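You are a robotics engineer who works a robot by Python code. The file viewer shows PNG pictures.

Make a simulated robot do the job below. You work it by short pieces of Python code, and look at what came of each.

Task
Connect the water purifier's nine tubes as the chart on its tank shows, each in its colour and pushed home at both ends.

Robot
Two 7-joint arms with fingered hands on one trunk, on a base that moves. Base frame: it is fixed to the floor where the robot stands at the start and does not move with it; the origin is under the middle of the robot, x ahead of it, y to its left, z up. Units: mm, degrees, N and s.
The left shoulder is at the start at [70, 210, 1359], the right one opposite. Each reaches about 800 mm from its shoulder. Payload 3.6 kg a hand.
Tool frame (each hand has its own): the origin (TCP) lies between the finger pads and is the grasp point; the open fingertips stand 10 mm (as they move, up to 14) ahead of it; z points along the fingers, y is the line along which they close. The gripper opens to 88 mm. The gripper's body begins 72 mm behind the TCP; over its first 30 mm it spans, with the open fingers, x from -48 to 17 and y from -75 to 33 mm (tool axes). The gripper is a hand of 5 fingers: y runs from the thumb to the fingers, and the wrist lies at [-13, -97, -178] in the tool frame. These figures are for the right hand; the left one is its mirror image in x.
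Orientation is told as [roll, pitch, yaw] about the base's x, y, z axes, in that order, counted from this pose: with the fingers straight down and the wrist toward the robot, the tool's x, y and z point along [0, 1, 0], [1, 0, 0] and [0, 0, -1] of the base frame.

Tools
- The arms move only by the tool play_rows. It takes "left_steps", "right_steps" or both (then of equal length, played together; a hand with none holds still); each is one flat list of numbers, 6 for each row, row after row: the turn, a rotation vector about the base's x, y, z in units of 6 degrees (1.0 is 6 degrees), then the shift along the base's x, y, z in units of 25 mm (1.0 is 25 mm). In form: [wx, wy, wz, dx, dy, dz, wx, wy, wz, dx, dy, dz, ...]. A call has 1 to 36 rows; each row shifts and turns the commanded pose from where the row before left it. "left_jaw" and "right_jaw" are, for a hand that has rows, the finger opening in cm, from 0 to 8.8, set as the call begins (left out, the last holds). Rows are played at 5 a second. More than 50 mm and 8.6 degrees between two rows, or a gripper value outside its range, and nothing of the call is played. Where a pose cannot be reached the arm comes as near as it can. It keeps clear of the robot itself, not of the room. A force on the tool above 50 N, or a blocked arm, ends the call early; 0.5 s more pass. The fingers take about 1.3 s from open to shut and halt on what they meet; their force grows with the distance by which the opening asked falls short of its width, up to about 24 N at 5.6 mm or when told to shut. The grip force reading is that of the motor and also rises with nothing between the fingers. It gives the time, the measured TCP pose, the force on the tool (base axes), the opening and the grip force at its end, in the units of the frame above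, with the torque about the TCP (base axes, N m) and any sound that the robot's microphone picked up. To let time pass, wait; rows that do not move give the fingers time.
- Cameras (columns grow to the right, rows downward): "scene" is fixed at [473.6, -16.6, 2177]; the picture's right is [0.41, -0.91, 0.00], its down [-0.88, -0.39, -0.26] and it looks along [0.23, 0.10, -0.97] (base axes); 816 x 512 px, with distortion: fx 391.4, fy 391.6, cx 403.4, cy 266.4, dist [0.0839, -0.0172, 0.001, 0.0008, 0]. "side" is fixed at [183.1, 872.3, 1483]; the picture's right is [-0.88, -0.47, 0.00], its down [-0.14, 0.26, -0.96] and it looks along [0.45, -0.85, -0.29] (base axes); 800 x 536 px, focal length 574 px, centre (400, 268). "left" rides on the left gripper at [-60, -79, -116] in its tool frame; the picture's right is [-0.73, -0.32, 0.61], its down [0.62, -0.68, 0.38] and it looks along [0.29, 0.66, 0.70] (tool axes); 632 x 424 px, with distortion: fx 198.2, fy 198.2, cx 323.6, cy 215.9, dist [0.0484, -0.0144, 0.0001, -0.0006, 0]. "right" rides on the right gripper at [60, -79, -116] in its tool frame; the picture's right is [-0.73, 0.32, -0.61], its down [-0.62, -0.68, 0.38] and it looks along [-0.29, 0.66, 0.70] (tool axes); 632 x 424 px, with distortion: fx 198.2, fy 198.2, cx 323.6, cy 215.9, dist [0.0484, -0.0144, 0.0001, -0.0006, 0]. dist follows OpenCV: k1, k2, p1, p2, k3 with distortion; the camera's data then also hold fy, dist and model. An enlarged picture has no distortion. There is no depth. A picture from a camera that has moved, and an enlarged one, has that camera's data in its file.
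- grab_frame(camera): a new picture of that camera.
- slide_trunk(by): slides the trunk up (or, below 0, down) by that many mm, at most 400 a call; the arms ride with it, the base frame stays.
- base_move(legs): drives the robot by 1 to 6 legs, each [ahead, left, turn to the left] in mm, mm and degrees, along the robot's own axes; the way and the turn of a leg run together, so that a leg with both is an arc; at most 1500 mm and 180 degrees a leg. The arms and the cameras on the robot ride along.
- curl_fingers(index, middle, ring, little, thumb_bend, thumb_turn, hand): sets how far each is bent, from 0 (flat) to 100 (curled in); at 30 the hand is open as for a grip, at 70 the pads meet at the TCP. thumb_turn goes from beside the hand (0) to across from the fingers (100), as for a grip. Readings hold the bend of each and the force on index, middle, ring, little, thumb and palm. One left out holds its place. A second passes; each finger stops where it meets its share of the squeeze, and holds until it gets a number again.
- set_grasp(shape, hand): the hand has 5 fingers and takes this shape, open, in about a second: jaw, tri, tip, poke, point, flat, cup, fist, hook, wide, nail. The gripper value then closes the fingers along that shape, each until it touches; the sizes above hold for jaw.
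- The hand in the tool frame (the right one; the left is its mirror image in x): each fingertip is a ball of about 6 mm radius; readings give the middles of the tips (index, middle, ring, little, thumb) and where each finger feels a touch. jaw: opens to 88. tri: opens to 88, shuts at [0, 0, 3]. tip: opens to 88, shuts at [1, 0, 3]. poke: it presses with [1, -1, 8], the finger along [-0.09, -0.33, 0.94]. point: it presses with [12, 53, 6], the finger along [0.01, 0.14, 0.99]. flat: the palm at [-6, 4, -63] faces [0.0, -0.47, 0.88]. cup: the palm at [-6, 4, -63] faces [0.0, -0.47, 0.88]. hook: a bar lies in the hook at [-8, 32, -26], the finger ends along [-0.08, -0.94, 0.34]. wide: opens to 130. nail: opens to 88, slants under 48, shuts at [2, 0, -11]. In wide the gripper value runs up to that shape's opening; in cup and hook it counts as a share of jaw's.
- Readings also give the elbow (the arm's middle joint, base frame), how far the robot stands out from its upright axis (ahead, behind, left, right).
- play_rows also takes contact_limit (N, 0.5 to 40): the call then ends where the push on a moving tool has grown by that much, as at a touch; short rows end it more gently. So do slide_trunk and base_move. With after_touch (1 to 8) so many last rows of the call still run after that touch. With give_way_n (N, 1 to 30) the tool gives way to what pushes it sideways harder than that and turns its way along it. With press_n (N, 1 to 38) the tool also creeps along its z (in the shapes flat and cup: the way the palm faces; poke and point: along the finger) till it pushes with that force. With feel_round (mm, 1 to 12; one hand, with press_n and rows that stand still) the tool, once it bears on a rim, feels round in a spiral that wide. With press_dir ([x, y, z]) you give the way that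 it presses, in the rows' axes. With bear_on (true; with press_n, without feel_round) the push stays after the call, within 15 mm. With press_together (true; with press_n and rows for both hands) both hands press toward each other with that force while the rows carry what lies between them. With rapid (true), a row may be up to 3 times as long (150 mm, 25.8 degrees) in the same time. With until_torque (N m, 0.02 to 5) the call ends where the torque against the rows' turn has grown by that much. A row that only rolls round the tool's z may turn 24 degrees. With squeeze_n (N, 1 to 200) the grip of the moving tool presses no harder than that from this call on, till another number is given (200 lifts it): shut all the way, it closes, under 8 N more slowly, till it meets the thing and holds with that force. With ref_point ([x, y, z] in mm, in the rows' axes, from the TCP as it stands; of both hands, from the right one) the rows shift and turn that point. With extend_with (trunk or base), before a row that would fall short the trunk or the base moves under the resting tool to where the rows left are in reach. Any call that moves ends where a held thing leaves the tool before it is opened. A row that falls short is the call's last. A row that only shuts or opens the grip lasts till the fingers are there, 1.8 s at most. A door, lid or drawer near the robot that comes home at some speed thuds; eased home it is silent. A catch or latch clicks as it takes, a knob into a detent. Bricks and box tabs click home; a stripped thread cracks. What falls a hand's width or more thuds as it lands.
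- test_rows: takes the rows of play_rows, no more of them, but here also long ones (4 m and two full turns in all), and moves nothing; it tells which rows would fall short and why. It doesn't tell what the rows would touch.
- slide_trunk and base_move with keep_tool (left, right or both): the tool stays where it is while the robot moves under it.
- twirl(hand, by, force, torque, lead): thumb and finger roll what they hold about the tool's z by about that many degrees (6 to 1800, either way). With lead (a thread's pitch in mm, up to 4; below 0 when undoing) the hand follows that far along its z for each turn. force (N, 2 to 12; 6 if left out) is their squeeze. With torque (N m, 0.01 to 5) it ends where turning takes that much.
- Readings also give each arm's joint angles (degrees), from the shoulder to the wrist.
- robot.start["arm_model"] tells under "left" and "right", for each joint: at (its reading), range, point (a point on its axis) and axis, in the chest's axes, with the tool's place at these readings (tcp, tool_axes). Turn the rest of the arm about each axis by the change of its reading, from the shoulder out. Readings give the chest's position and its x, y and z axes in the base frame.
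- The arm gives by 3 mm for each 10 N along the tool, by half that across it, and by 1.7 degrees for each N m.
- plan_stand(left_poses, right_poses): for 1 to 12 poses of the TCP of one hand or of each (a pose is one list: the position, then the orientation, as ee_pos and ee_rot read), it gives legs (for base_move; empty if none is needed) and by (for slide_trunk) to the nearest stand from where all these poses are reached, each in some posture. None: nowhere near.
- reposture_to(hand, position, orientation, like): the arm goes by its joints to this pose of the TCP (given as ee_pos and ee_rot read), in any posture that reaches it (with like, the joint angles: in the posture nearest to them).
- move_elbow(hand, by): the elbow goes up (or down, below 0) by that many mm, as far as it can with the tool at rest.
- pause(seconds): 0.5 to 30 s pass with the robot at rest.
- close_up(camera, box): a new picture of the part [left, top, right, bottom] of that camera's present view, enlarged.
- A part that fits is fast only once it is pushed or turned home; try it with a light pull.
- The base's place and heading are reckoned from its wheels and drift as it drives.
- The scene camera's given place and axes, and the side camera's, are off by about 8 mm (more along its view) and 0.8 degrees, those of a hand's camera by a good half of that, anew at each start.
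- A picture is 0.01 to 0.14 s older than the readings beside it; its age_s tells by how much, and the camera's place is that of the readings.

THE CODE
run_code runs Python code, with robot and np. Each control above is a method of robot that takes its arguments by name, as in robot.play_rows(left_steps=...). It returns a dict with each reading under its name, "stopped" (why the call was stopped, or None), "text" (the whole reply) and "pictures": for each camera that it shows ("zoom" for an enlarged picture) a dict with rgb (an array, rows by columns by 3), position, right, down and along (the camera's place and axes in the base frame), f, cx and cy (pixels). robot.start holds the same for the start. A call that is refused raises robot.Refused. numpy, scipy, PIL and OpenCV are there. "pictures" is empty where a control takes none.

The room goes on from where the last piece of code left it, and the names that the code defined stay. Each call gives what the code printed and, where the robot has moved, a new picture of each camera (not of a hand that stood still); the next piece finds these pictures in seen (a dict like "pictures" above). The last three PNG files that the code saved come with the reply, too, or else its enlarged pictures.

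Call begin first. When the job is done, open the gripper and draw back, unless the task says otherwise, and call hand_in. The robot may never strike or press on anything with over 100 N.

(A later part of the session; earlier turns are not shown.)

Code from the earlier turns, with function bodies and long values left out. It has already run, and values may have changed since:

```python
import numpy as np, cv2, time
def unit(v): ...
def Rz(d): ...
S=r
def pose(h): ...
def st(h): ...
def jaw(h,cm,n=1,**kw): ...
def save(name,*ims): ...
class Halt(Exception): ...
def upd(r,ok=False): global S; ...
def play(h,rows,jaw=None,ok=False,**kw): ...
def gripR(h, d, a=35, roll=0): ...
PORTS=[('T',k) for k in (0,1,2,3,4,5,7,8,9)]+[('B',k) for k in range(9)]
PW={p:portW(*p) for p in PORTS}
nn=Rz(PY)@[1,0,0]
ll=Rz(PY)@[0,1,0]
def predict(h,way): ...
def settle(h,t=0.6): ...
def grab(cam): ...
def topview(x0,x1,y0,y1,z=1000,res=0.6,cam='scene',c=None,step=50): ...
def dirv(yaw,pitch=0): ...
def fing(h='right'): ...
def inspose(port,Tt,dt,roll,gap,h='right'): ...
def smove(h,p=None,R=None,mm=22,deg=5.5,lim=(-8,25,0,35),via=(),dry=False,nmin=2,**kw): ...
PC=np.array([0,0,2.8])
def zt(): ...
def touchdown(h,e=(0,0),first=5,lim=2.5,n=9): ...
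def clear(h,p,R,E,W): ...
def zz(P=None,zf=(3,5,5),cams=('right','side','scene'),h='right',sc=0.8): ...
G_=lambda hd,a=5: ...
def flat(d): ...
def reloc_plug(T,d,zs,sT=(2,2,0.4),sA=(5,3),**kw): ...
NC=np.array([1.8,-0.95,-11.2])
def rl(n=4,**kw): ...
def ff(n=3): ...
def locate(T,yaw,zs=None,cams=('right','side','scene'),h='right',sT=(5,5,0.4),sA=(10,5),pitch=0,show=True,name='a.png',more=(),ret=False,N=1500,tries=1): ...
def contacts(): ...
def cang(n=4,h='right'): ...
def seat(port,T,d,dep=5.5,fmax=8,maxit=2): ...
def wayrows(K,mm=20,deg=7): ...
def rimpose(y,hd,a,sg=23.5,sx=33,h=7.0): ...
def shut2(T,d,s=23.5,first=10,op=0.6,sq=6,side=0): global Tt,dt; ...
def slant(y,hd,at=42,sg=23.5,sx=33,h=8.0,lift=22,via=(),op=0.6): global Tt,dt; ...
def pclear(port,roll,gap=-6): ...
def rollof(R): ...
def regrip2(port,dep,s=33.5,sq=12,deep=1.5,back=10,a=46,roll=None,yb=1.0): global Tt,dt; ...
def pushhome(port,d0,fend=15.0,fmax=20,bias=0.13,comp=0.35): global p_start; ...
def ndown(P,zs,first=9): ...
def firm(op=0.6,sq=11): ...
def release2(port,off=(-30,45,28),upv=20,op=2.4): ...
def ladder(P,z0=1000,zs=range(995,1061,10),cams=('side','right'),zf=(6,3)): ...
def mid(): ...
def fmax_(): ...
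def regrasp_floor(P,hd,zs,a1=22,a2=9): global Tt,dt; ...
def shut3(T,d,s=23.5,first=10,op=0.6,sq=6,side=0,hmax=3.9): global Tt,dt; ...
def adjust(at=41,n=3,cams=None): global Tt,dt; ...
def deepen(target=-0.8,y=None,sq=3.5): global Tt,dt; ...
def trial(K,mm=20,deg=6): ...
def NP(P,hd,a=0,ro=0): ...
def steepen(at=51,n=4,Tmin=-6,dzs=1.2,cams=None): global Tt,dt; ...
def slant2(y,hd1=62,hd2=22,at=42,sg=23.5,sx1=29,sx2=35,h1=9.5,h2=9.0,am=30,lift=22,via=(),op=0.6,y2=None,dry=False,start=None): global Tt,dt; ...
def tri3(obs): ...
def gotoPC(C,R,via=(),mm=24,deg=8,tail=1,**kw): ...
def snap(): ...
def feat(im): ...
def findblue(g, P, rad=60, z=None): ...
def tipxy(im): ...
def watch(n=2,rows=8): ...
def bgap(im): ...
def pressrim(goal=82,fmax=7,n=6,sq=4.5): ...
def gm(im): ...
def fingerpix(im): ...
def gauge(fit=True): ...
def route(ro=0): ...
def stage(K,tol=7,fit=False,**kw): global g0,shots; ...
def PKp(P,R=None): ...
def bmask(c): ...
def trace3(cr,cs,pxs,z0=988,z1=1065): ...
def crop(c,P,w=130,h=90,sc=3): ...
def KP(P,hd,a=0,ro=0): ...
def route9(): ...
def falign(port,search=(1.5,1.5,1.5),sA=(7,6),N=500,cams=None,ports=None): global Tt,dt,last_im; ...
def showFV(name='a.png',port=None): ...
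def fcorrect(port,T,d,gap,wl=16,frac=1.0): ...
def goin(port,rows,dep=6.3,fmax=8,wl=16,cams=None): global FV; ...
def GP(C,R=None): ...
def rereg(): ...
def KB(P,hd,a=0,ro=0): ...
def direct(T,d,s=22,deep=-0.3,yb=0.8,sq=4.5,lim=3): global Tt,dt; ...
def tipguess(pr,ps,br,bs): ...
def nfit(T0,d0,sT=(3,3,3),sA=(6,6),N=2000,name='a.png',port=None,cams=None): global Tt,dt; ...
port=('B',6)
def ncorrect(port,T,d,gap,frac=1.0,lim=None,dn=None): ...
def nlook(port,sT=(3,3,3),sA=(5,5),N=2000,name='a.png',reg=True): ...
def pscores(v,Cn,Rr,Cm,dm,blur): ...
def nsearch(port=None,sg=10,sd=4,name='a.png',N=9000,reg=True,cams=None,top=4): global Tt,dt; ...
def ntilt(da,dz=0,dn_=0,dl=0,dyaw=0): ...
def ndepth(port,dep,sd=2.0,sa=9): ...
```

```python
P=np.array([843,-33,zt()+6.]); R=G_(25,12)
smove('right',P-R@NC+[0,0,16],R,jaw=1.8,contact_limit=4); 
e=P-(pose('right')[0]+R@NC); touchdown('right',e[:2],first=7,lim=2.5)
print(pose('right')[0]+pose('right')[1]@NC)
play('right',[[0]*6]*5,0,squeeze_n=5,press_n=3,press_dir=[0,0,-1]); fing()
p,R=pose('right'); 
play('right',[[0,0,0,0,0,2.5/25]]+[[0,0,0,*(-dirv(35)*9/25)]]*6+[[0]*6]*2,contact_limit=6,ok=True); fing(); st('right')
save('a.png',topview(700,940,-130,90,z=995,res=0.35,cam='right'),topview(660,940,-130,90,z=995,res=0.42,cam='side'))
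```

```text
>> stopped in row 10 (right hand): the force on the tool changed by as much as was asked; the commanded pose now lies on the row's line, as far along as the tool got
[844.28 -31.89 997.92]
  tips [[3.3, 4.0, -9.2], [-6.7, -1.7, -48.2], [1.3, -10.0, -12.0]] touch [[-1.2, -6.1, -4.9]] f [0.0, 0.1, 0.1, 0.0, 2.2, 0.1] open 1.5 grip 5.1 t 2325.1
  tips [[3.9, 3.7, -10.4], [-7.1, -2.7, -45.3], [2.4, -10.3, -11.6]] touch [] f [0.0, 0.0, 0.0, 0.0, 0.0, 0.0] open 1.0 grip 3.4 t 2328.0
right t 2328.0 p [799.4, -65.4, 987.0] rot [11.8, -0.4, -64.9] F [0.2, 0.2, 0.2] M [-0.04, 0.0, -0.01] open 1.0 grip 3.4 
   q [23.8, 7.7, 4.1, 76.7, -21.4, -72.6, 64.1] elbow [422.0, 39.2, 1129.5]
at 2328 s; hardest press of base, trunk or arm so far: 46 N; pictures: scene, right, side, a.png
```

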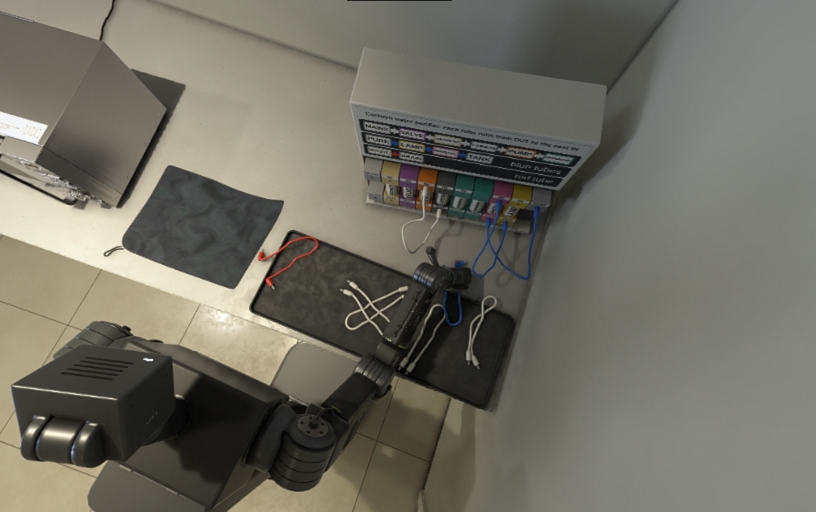

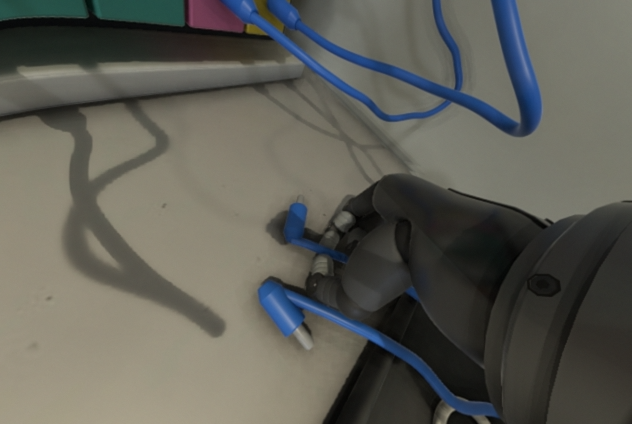

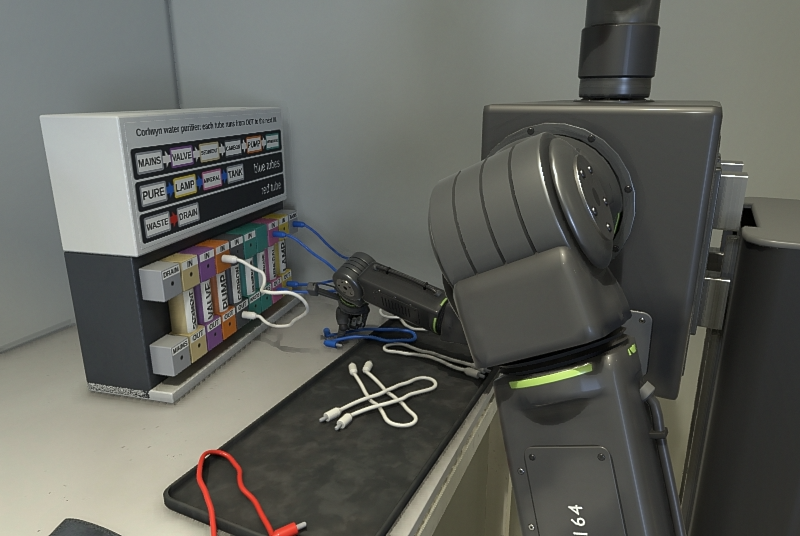

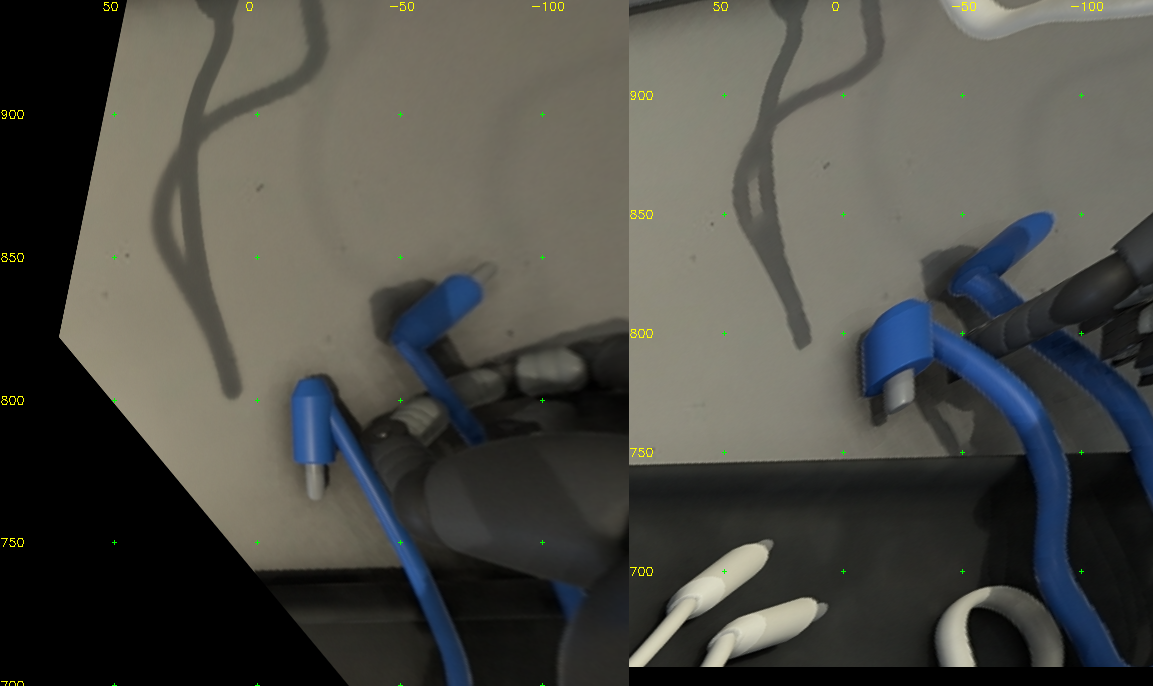

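```python
p,R=pose('right'); smove('right',p+[40,25,60],R,via=[(p+[5,5,25],R)],mm=12,contact_limit=4,ok=True); settle('right',0.5); fing()
P=pose('right')[0]+R@NC; print(P)
save('a.png',*zz(P+[20,0,-15],zf=(2.2,5,5)))
```

```text
tips [[3.9, 3.7, -10.4], [-7.1, -2.7, -45.3], [2.4, -10.3, -11.6]] touch [] f [0.0, 0.0, 0.1, 0.0, 0.1, 0.0] open 0.9 grip 3.1 t 2332.5
[ 839.18  -39.59 1056.92]
at 2333 s; hardest press of base, trunk or arm so far: 46 N; pictures: scene, right, side, a.png
```

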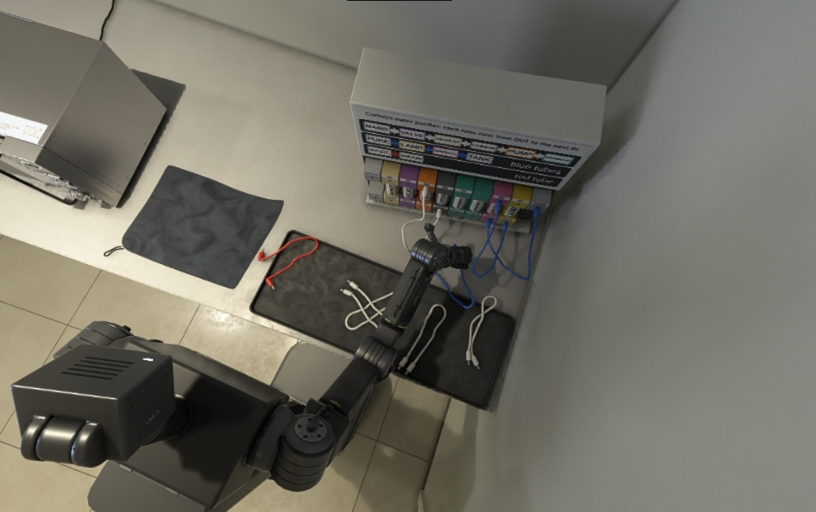

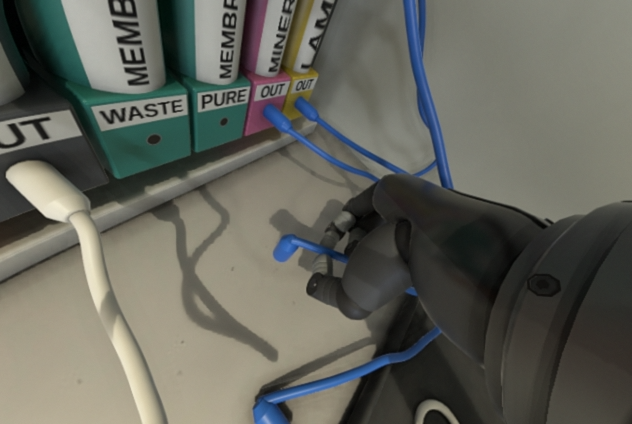

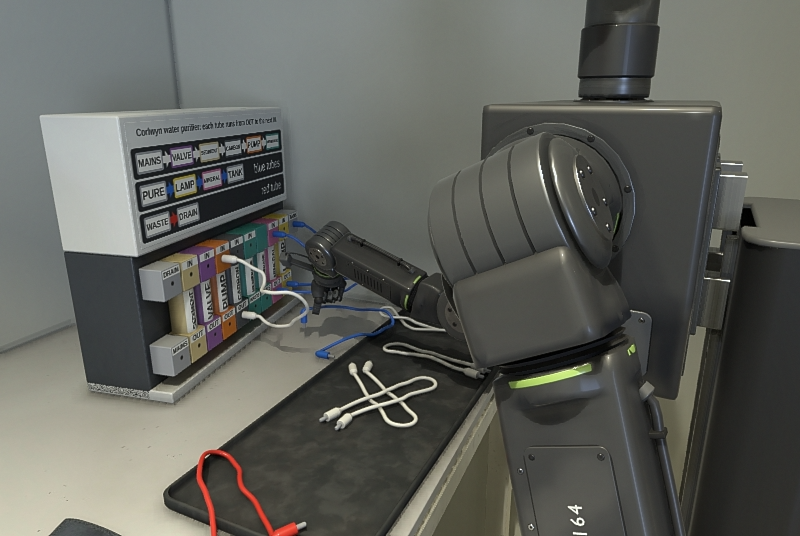

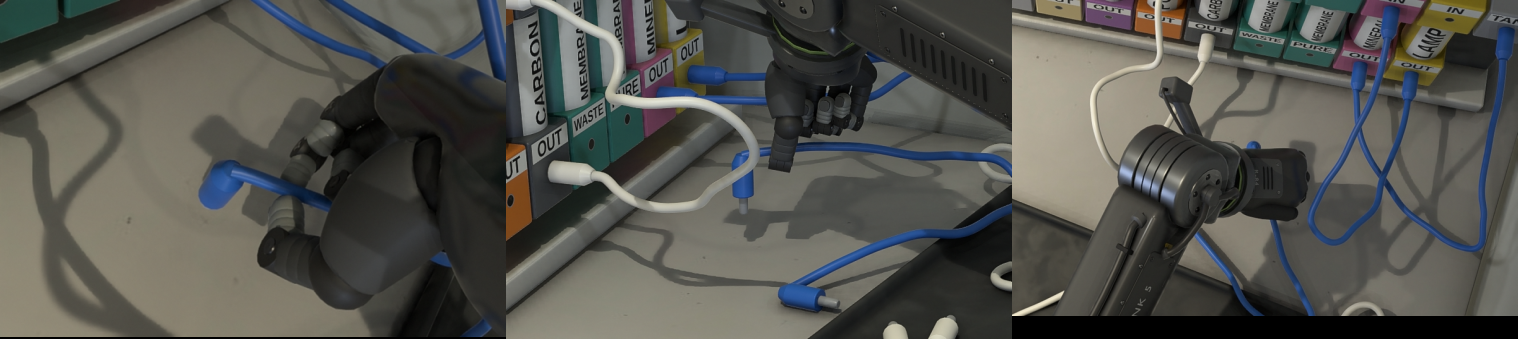

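```python
p,R=pose('right'); u=dirv(35); N0=np.array([868,-25,0.]); 
K=[N0+[0,0,1050],N0+[0,0,1033],N0-u*10+[0,0,1028],N0-u*28+[0,0,1018],N0-u*42+[0,0,1006],N0-u*52+[0,0,998]]
smove('right',K[-1]-R@NC,R,via=[(k-R@NC,R) for k in K[:-1]],mm=10,contact_limit=4,ok=True)
im=zz(K[-1]+u*40,zf=(2.2,5,5))
jaw('right',1.6,2); jaw('right',3.0,3); smove('right',pose('right')[0]+[0,0,55],mm=12,contact_limit=3,ok=True); settle('right',0.5)
save('a.png',*im); save('b.png',topview(700,940,-130,90,z=995,res=0.35,cam='right'))
```

```text
at 2344 s; hardest press of base, trunk or arm so far: 46 N; pictures: scene, right, side, a.png, b.png
```

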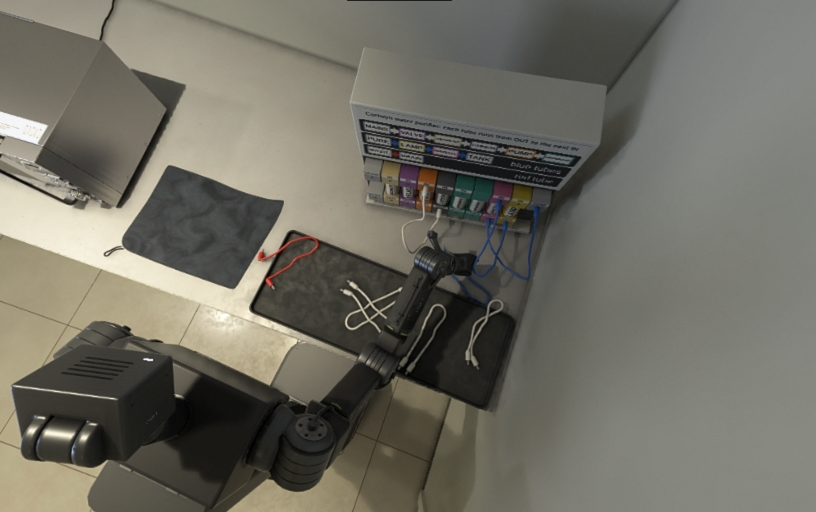

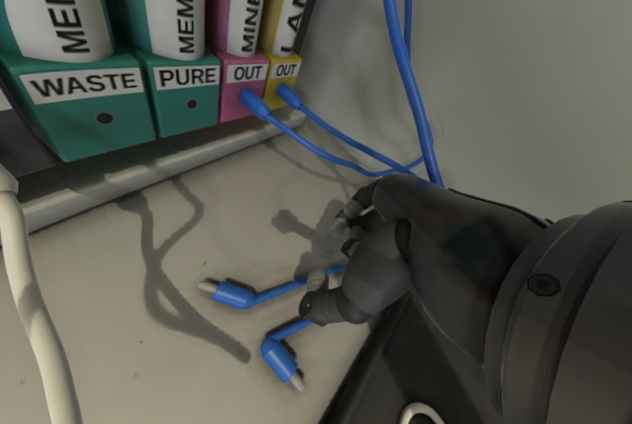

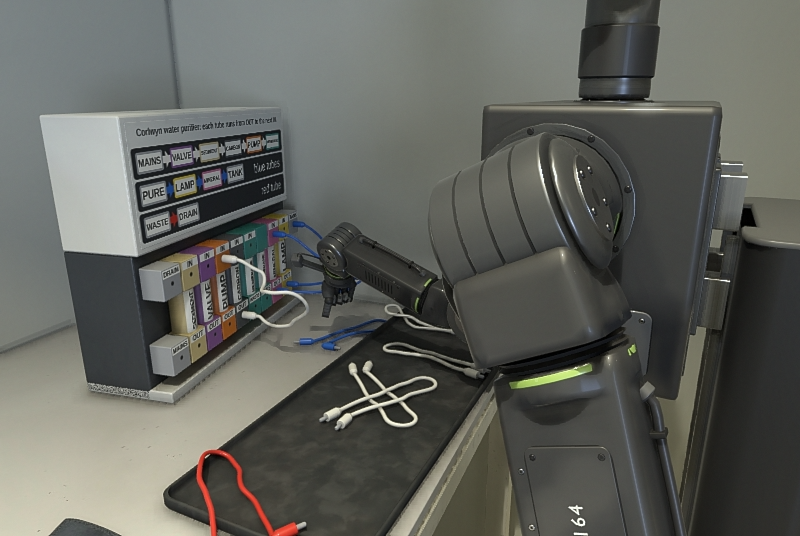

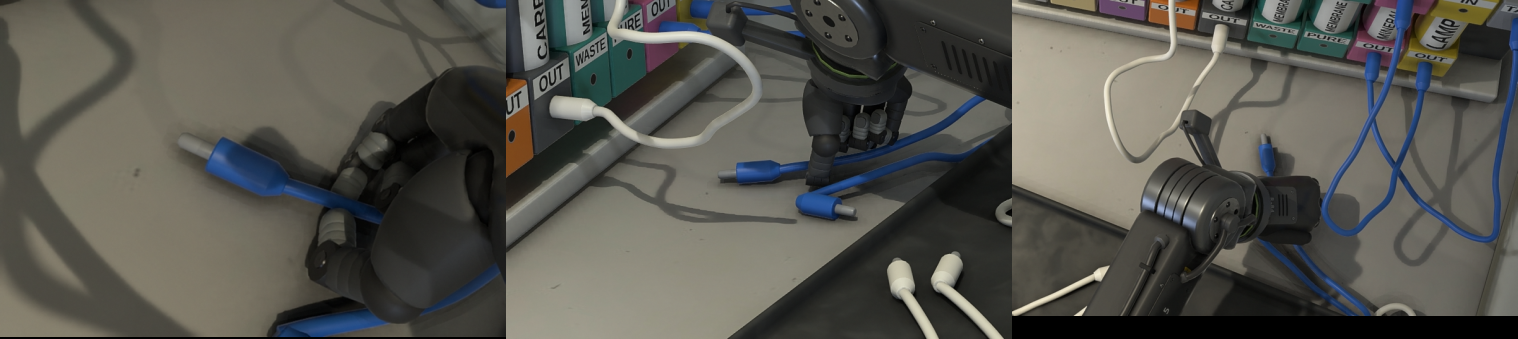

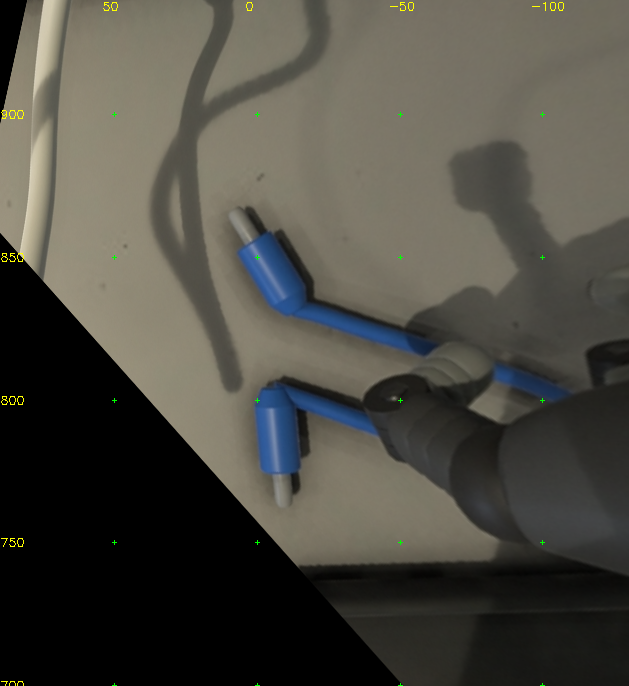

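```python
rl(srch=9)
T,d=locate([866,8,zt()+7],33,zt(),name=None); print(T,d)
def nhover(T,d,a=25,s=23,hz=17,op=2.6,via=(),dh=0,**kw):
    R=gripR('right',Rz(dh)@flat(d),a,0); p=T-d*s-R@NC+[0,0,hz]
    return smove('right',p,R,via=list(via)+[(p+[0,0,22],R)],jaw=op,**kw)
nhover(T,d,contact_limit=3,ok=True); settle('right',0.5)
T,d=reloc_plug(T,d,zt()); print(T,d); st('right')
```

```text
reloc [('B5', 0.94), ('B6', 0.94)] change [0.8  0.6  0.66 0.  ] rms 0.00
fit T [865.84   8.36 996.41] d [ 0.85  0.52 -0.02] yaw 31.5 pitch -1.4 ['right 77/77/77', 'side 60/65/75', 'scene 5/7/73']
[865.84   8.36 996.41] [ 0.85  0.52 -0.02]
fit T [865.82   8.49 996.38] d [ 0.85  0.53 -0.02] yaw 31.9 pitch -0.9 ['right 35/37/77', 'side 37/46/75', 'scene 20/27/73']
[865.82   8.49 996.38] [ 0.85  0.53 -0.02]
right t 2348.0 p [850.8, -3.4, 1002.2] rot [24.7, -0.2, -58.4] F [-0.5, -0.6, -0.2] M [-0.01, -0.04, 0.0] open 26.5 grip 0.0 
   q [25.8, 9.9, -5.1, 74.4, -12.5, -62.4, 72.4] elbow [433.1, 32.3, 1139.4]
at 2348 s; hardest press of base, trunk or arm so far: 46 N; pictures: scene, right, side, a.png
```

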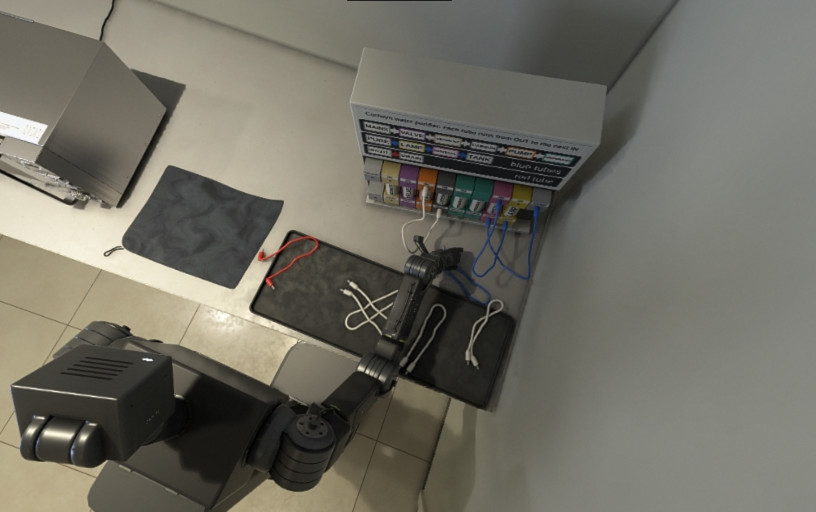

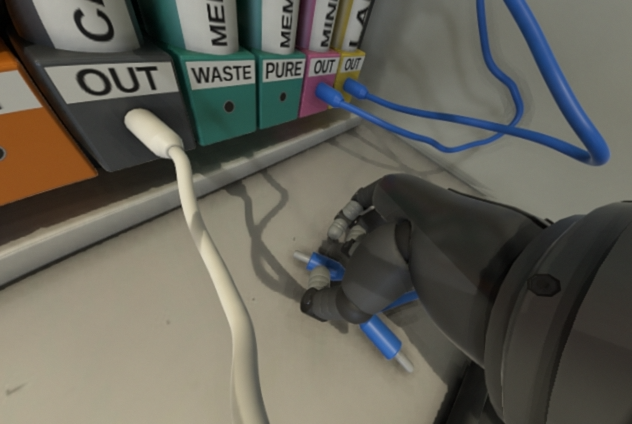

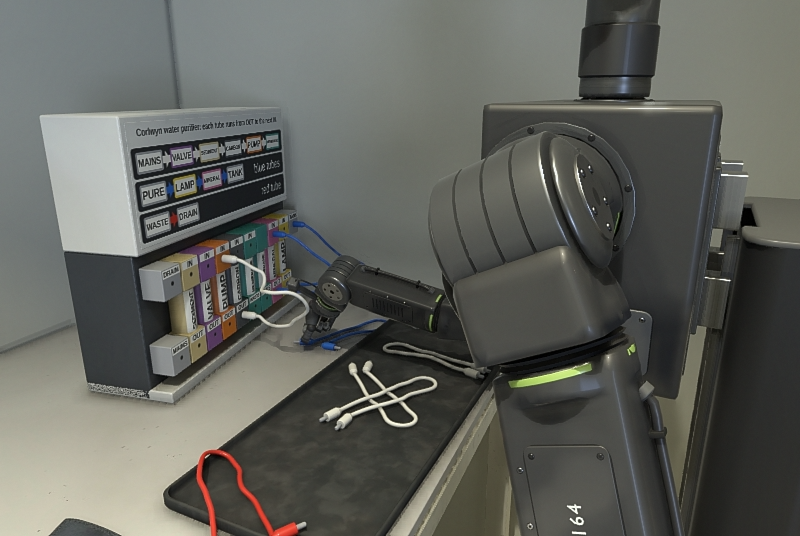

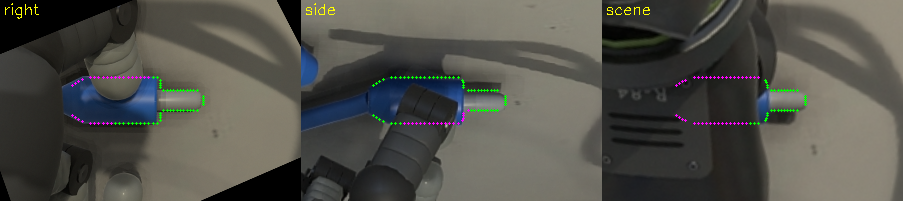

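```python
p,R=pose('right'); C=T-d*24; e=C-(p+R@NC); touchdown('right',e[:2],first=10,lim=2.5)
p,R=pose('right'); print('NC',p+R@NC-C); fing()
play('right',[[0]*6]*5,0,squeeze_n=5,press_n=3,press_dir=[0,0,-1]); fing(); im1=zz(C,zf=(5,6,6))
p,R=pose('right'); Tt=R.T@(T-p); dt=R.T@d
play('right',[[0,0,0,0,0,6/25]]*3+[[0]*6]*2); fing(); print(S['right_fingertips'])
im2=zz(C+[0,0,16],zf=(5,6,6)); save('b.png',np.vstack([np.hstack([i[:335] for i in im1]) if False else np.hstack([cv2.resize(i,(505,339)) for i in im1]),np.hstack([cv2.resize(i,(505,339)) for i in im2])]))
p,R=pose('right'); Tn,dn_=nfit(p+R@Tt+[0,0,2],R@dt,sT=(3,3,3),sA=(8,12))
```

```text
>> stopped in row 8 (right hand): the force on the tool changed by as much as was asked; the commanded pose now lies on the row's line, as far along as the tool got
NC [-1.65 -0.48  1.36]
  tips [[2.0, 19.5, -11.5], [-6.2, -3.2, -39.7], [1.4, -18.9, -12.6]] touch [[-7.9, -1.3, -19.8]] f [0.0, 0.3, 0.0, 0.1, 0.1, 0.0] open 26.5 grip 0.0 t 2350.3
  tips [[4.4, 6.0, -9.1], [-7.3, -2.7, -48.7], [3.3, -14.7, -10.7]] touch [[3.0, 1.8, -9.6], [3.7, -10.8, -11.5]] f [9.6, 0.0, 0.1, 0.0, 9.3, 0.1] open 6.4 grip 5.1 t 2353.0
  tips [[2.4, 6.5, -9.2], [-7.3, -2.6, -45.1], [1.3, -15.1, -10.8]] touch [[3.1, 3.2, -8.8], [1.5, -9.9, -11.2]] f [6.2, 0.0, 0.0, 0.1, 6.1, 0.0] open 4.9 grip 3.2 t 2354.1
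[[2.4, 6.5, -9.2], [-7.3, -2.6, -45.1], [-20.6, -5.0, -51.3], [-29.6, -5.3, -55.7], [1.3, -15.1, -10.8]]
fit T [ 864.96   12.23 1011.98] d [0.82 0.57 0.01] yaw 35.1 pitch 0.8 ['right 55/56/77', 'side 36/40/77', 'scene 9/25/73']
  in hand tip-NC [23.52 -3.1  11.7 ] a 23.8 skew -3.5 I 6.2 M 0.0 T 6.1 o 4.9
at 2354 s; hardest press of base, trunk or arm so far: 46 N; pictures: scene, right, side, b.png, a.png
```

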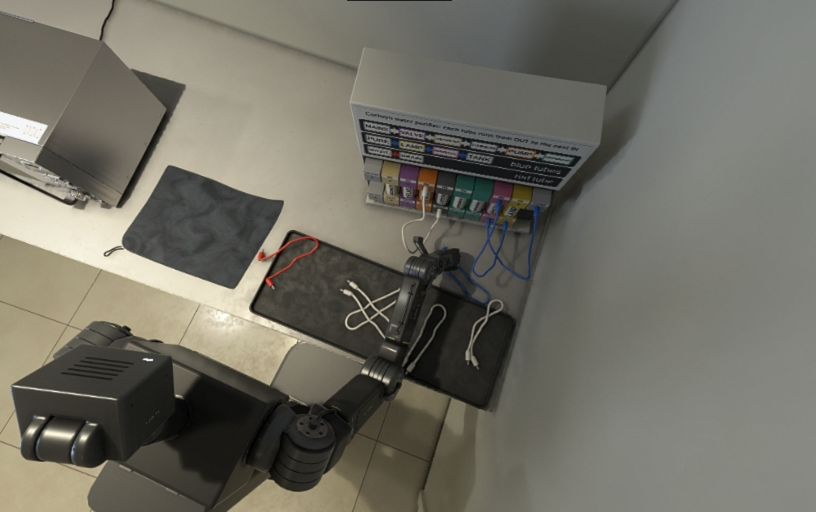

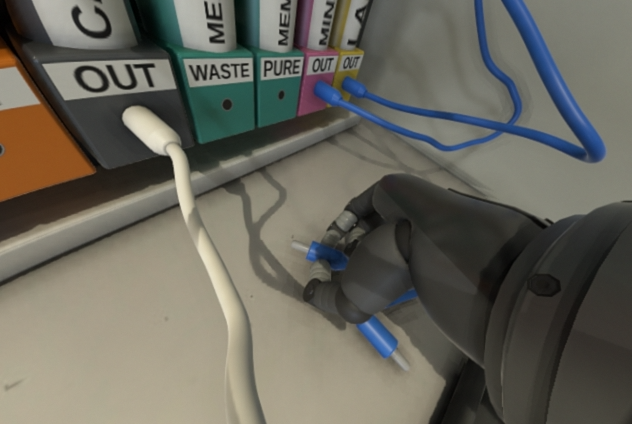

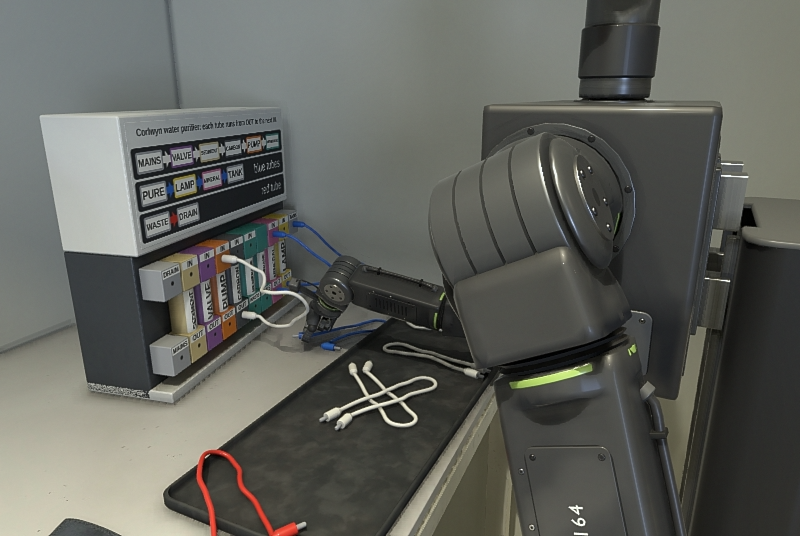

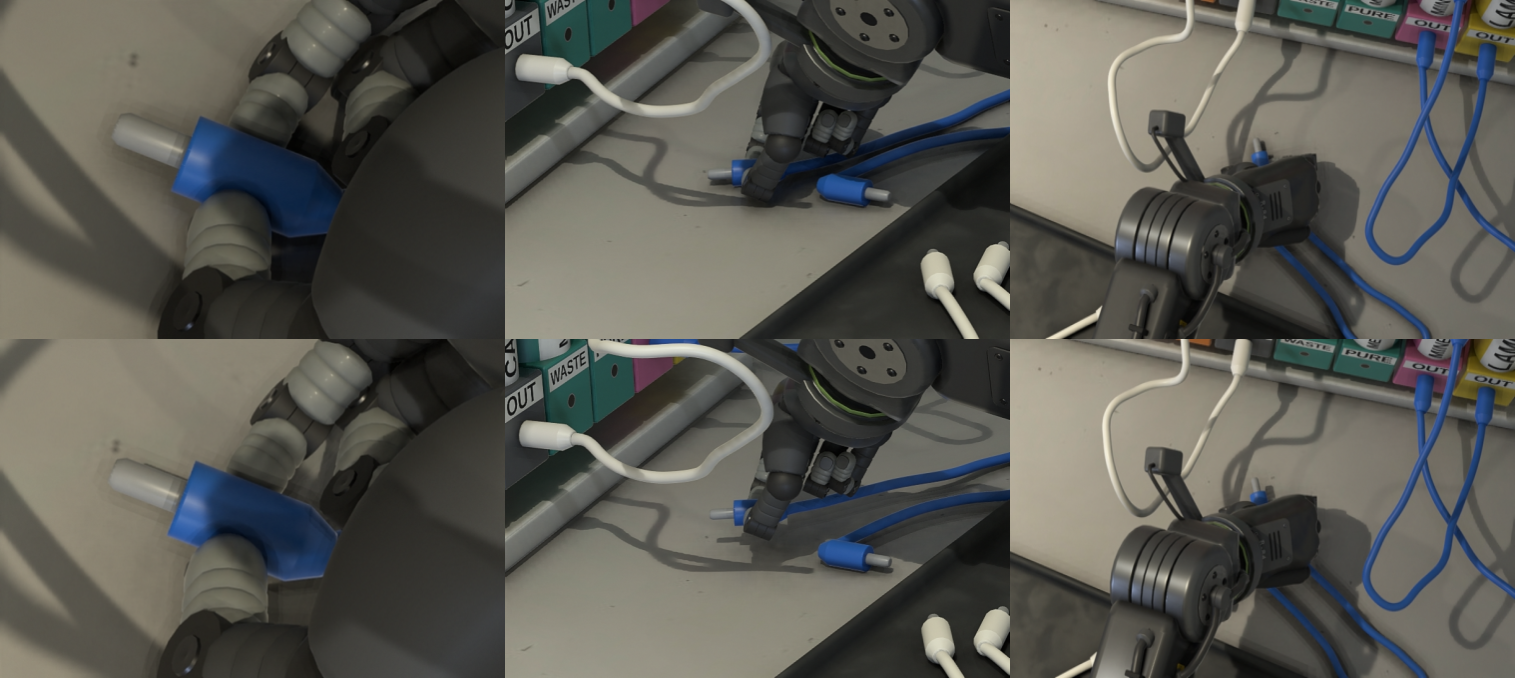

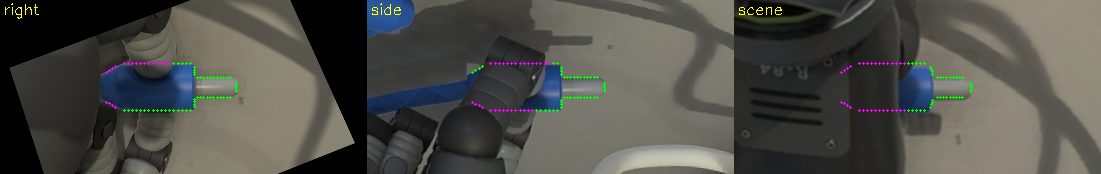

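```python
def nrep(sT=(1,1,1),sA=(4,4),N=500,port=None,name=None):
    global Tt,dt
    import io,contextlib
    p,R=pose('right')
    with contextlib.redirect_stdout(io.StringIO()): T,d=nfit(p+R@Tt,R@dt,sT=sT,sA=sA,N=N,name=name,port=port)
    ft=np.array(S['right_fingertips']); I,Th=ft[0],ft[4]; M=(I+Th)/2; s=(Tt-M)@dt; o=Tt-dt*s-M; u_=unit(np.cross(dt,unit(I-Th))); u_*=np.sign(u_[2])
    t='  t%.1f s %.1f out %.1f y %.1f a %.1f skew %.1f | I %s T %s %s'%(S['time'],s,o@u_,o[1],np.degrees(np.arctan2(dt[2],dt[0])),np.degrees(np.arcsin(dt[1])),I,Th,ff())
    if port is not None: e=T-PW[port]; t+='\n     gap %.1f left %.2f up %.2f nose left %.1f up %.1f'%(-e@nn,e@ll,e[2],np.degrees(np.arcsin(d@ll)),np.degrees(np.arcsin(d[2])))
    print(t); return T,d
nrep()
for k in range(2):
    upd(robot.pause(seconds=2.5)); nrep(name='a.png')
```

```text
t2354.1 s 25.7 out 0.2 y 2.0 a 24.4 skew -1.6 | I [ 2.4  6.5 -9.2] T [  1.3 -15.1 -10.8] I 6.2 M 0.0 T 6.1 o 4.9
  t2356.6 s 26.0 out 1.5 y 2.8 a 26.4 skew -2.0 | I [ 2.4  6.5 -9.2] T [  1.3 -15.1 -10.8] I 6.2 M 0.0 T 6.1 o 4.9
  t2359.1 s 26.0 out 1.5 y 2.8 a 26.5 skew -1.8 | I [ 2.4  6.5 -9.2] T [  1.3 -15.1 -10.8] I 6.2 M 0.0 T 6.1 o 4.9
at 2359 s; hardest press of base, trunk or arm so far: 46 N; pictures: scene, side, a.png
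```

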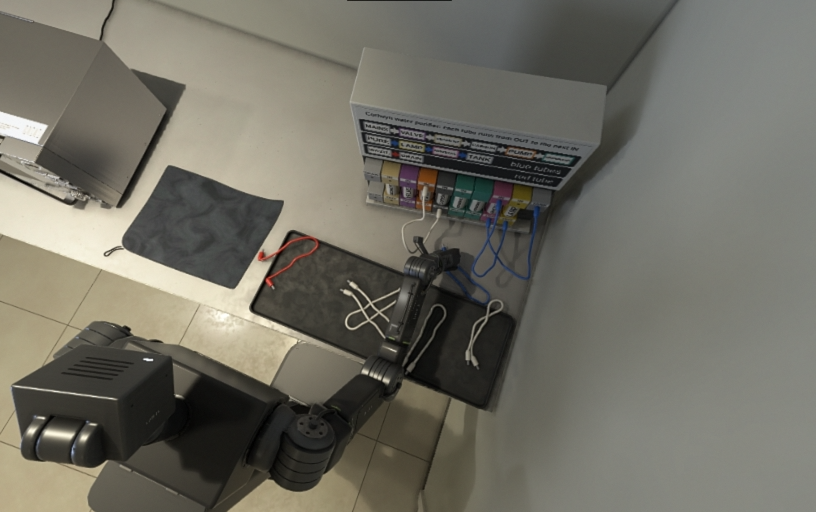

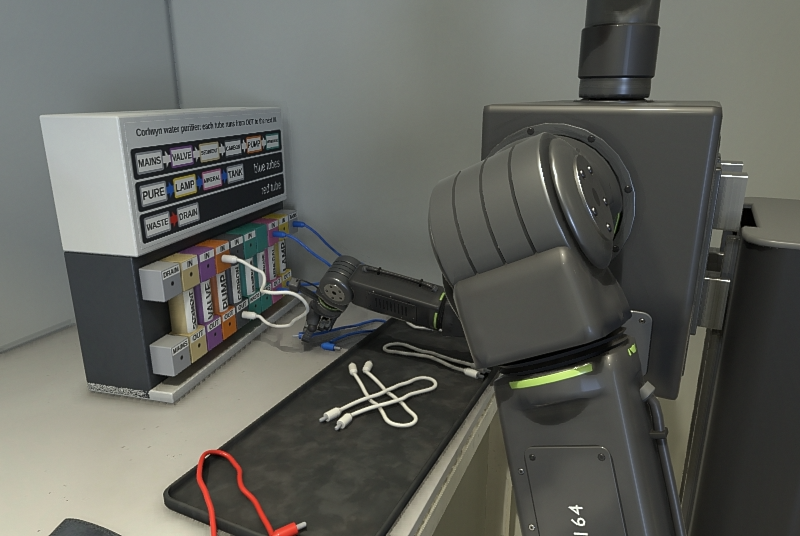

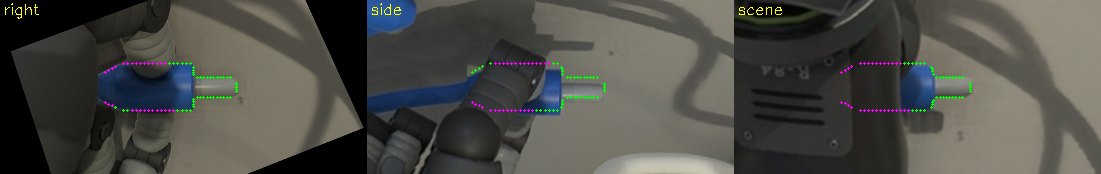

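```python
for a_ in (26,30,34,38):
  dt_=np.array([np.cos(np.radians(a_)),0,np.sin(np.radians(a_))]); Tt_=np.array([1.8,-3,-9.5])+dt_*26
  for ro in (0,8,16):
    o=[]
    for gap in (-6,-13):
        p1,R1=inspose(port,Tt_,dt_,ro,gap); o.append(clear('right',p1,R1,np.array(S['right_elbow'])+[100,0,50],p1+R1@[-13,-97,-178.]).round(0))
    print(a_,ro,o, predict('right',[pose('right'),(p1,R1)])[1:])
```

```text
26 0 [array([ 63., 119.,  -2., 178.]), array([ 63., 119.,  -9., 179.])] (np.float64(4.3219944934641905), array([ 68.38,   4.88,  -9.27,   6.32, -29.69, -46.76, 103.09]), array([ 569.78,   57.98, 1311.7 ]))
26 8 [array([ 62., 126.,  -2., 174.]), array([ 62., 126.,  -9., 175.])] (np.float64(1.020657250158365), array([ 71.13,   6.46,  -4.85,   3.02, -22.24, -45.89,  96.42]), array([ 572.65,   47.32, 1326.5 ]))
26 16 [array([ 61., 130.,  -2., 170.]), array([ 61., 130.,  -9., 171.])] (np.float64(1.0), array([ 72.03,   8.35,  -2.1 ,   3.  , -12.94, -47.67,  89.34]), array([ 572.3 ,   35.88, 1331.71]))
30 0 [array([ 63., 115.,   7., 178.]), array([ 63., 115.,   0., 179.])] (np.float64(9.112716602795558), array([ 65.27,   5.44,  -9.47,  11.11, -29.6 , -45.45, 105.17]), array([ 564.44,   55.19, 1295.86]))
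30 8 [array([ 62., 121.,   7., 174.]), array([ 62., 121.,   0., 175.])] (np.float64(9.114256183844557), array([ 66.36,   7.  ,  -6.22,  11.11, -20.09, -46.09,  97.91]), array([ 565.44,   45.2 , 1302.01]))
30 16 [array([ 60., 126.,   7., 169.]), array([ 60., 126.,   0., 170.])] (np.float64(4.057001993718378), array([ 69.69,   8.5 ,  -2.52,   6.06, -12.33, -45.26,  91.81]), array([ 569.27,   35.33, 1319.62]))
34 0 [array([ 63., 110.,  12., 177.]), array([ 63., 110.,   5., 178.])] (np.float64(17.70682540681127), array([ 57.28,   6.44,  -7.09,  25.63, -28.92, -47.94, 103.53]), array([ 546.98,   48.86, 1257.03]))
34 8 [array([ 61., 116.,  12., 174.]), array([ 61., 116.,   5., 176.])] (np.float64(17.70682540681127), array([ 59.95,   7.5 ,  -4.32,  22.42, -19.95, -47.72,  98.07]), array([ 552.57,   41.76, 1270.42]))
34 16 [array([ 57., 121.,  12., 169.]), array([ 57., 121.,   5., 170.])] (np.float64(9.115625571556732), array([ 66.39,   8.67,  -2.07,  11.12, -12.11, -44.16,  93.77]), array([ 564.12,   34.27, 1302.84]))
38 0 [array([ 62., 104.,  12., 177.]), array([ 62., 104.,   5., 178.])] (np.float64(17.70682540681127), array([ 53.16,   6.75,  -5.64,  31.95, -29.63, -46.63, 104.77]), array([ 536.01,   46.61, 1238.07]))
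38 8 [array([ 58., 111.,  12., 175.]), array([ 58., 111.,   5., 176.])] (np.float64(17.70682540681127), array([ 54.98,   7.7 ,  -2.89,  30.5 , -20.15, -47.44,  99.14]), array([ 540.32,   40.14, 1246.99]))
38 16 [array([ 54., 116.,  12., 169.]), array([ 54., 116.,   5., 170.])] (np.float64(17.70682540681127), array([ 58.03,   8.77,  -0.15,  26.16, -11.56, -47.65,  94.24]), array([ 547.06,   33.02, 1261.88]))
at 2359 s; hardest press of base, trunk or arm so far: 46 N; pictures: none, as the robot has not moved
```

```python
p,R=pose('right'); touchdown('right',(0,0),first=11,lim=2.0); jaw('right',2.4,4)
p,R=pose('right'); O=p+R@NC; R1=gripR('right',flat(R[:,0]),34,0); smove('right',O+[0,0,14]-R1@NC,R1,via=[(p+[0,0,12],R)],mm=8,contact_limit=3,ok=True); settle('right',0.5)
T,d=reloc_plug(T,d,zt(),sT=(3,3,0.4),sA=(8,3))
def nshut(T,d,s=25,first=9,sq=5,lift=18):
    global Tt,dt
    p,R=pose('right'); C=T-d*s; e=C-(p+R@NC); touchdown('right',e[:2],first=first,lim=2.5)
    p,R=pose('right'); print('  NC-C',p+R@NC-C,'touch',[x for x in S['right_touch'] if x],S['right_finger forces'])
    if (p+R@NC-C)[2]>4: raise Halt('too high')
    play('right',[[0]*6]*5,0,squeeze_n=sq,press_n=3,press_dir=[0,0,-1]); fing()
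    p,R=pose('right'); Tt=R.T@(T-p); dt=R.T@d
    if lift: play('right',[[0,0,0,0,0,lift/75]]*3+[[0]*6]*2); fing()
    Tt=Tt+[0,-2.5,0]; return nrep((2,2,2),(7,9),1500,name='a.png')
T,d=nshut(T,d,s=25,first=7)
```

```text
>> stopped in row 7 (right hand): the force on the tool changed by as much as was asked; the commanded pose now lies on the row's line, as far along as the tool got
fit T [869.15   7.83 996.47] d [ 0.83  0.56 -0.  ] yaw 34.3 pitch -0.2 ['right 36/54/75', 'side 35/46/77', 'scene 47/54/73']
  >> stopped in row 7 (right hand): the force on the tool changed by as much as was asked; the commanded pose now lies on the row's line, as far along as the tool got
Traceback (most recent call last):
  File "code456", line 13, in <module>
    T,d=nshut(T,d,s=25,first=7)
        ~~~~~^^^^^^^^^^^^^^^^^^
  File "code456", line 7, in nshut
    p,R=pose('right'); print('  NC-C',p+R@NC-C,'touch',[x for x in S['right_touch'] if x],S['right_finger forces'])
                                                                   ~^^^^^^^^^^^^^^^
KeyError: 'right_touch'
at 2368 s; hardest press of base, trunk or arm so far: 46 N; pictures: scene, right, side, a.png
```

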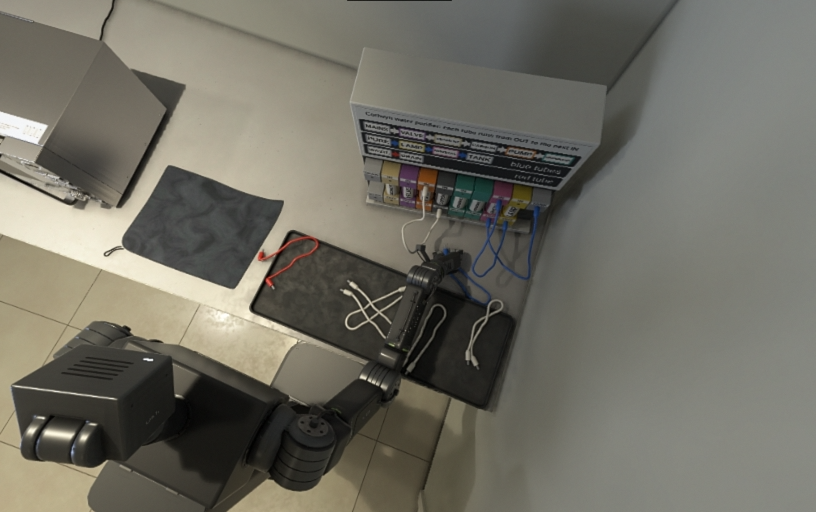

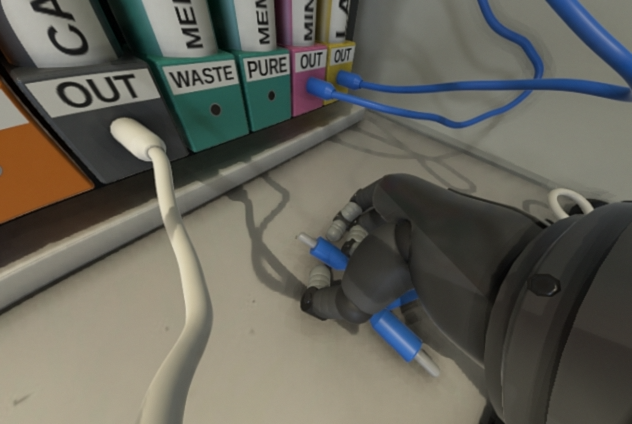

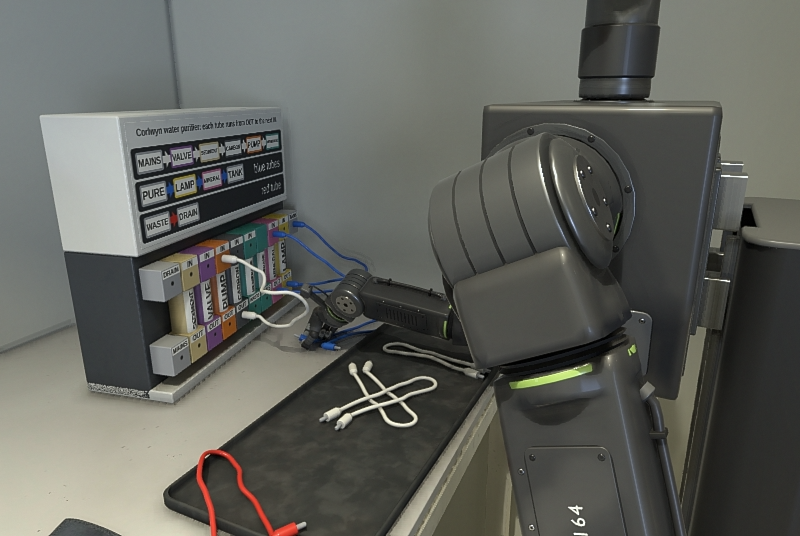

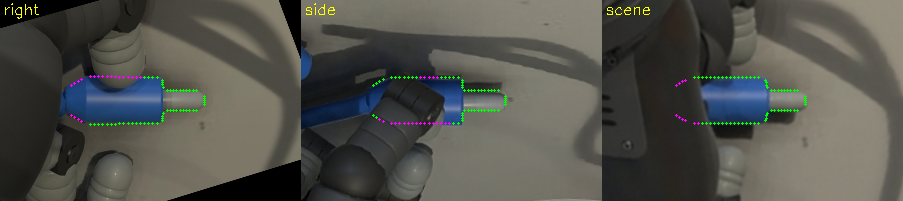

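```python
def nshut(T,d,s=25,first=9,sq=5,lift=18,down=True):
    global Tt,dt
    p,R=pose('right'); C=T-d*s; e=C-(p+R@NC)
    if down: touchdown('right',e[:2],first=first,lim=2.5)
    p,R=pose('right'); print('  NC-C',p+R@NC-C,'touch',[x for x in S.get('right_touch',[]) if x],S['right_finger forces'])
    if (p+R@NC-C)[2]>4.5: raise Halt('too high')
    play('right',[[0]*6]*5,0,squeeze_n=sq,press_n=3,press_dir=[0,0,-1]); fing()
    p,R=pose('right'); Tt=R.T@(T-p); dt=R.T@d
    if lift: play('right',[[0,0,0,0,0,lift/75]]*3+[[0]*6]*2); fing()
    Tt=Tt+[0,-2.5,0]; return nrep((2,2,2),(7,9),1500,name='a.png')
T,d=nshut(T,d,s=25,down=False)
```

```text
NC-C [0.57 0.14 4.05] touch [] [0.0, 0.0, 0.0, 0.1, 0.0, 0.0]
  tips [[2.7, 6.7, -10.7], [-6.8, -2.2, -47.8], [2.5, -13.7, -11.0]] touch [[3.8, 4.1, -11.2], [1.9, -9.2, -12.4]] f [5.5, 0.0, 0.0, 0.0, 6.5, 0.1] open 7.5 grip 4.3 t 2370.3
  tips [[2.6, 8.5, -10.2], [-6.8, -2.2, -47.8], [2.5, -13.7, -11.0]] touch [[3.0, 4.6, -11.3], [1.9, -9.9, -11.7]] f [5.9, 0.1, 0.0, 0.0, 5.9, 0.0] open 7.5 grip 5.2 t 2371.5
  t2371.5 s 23.0 out -1.4 y 1.0 a 10.6 skew -2.3 | I [  2.6   8.5 -10.2] T [  2.5 -13.7 -11. ] I 5.9 M 0.1 T 5.9 o 7.5
at 2371 s; hardest press of base, trunk or arm so far: 46 N; pictures: scene, right, side, a.png
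```

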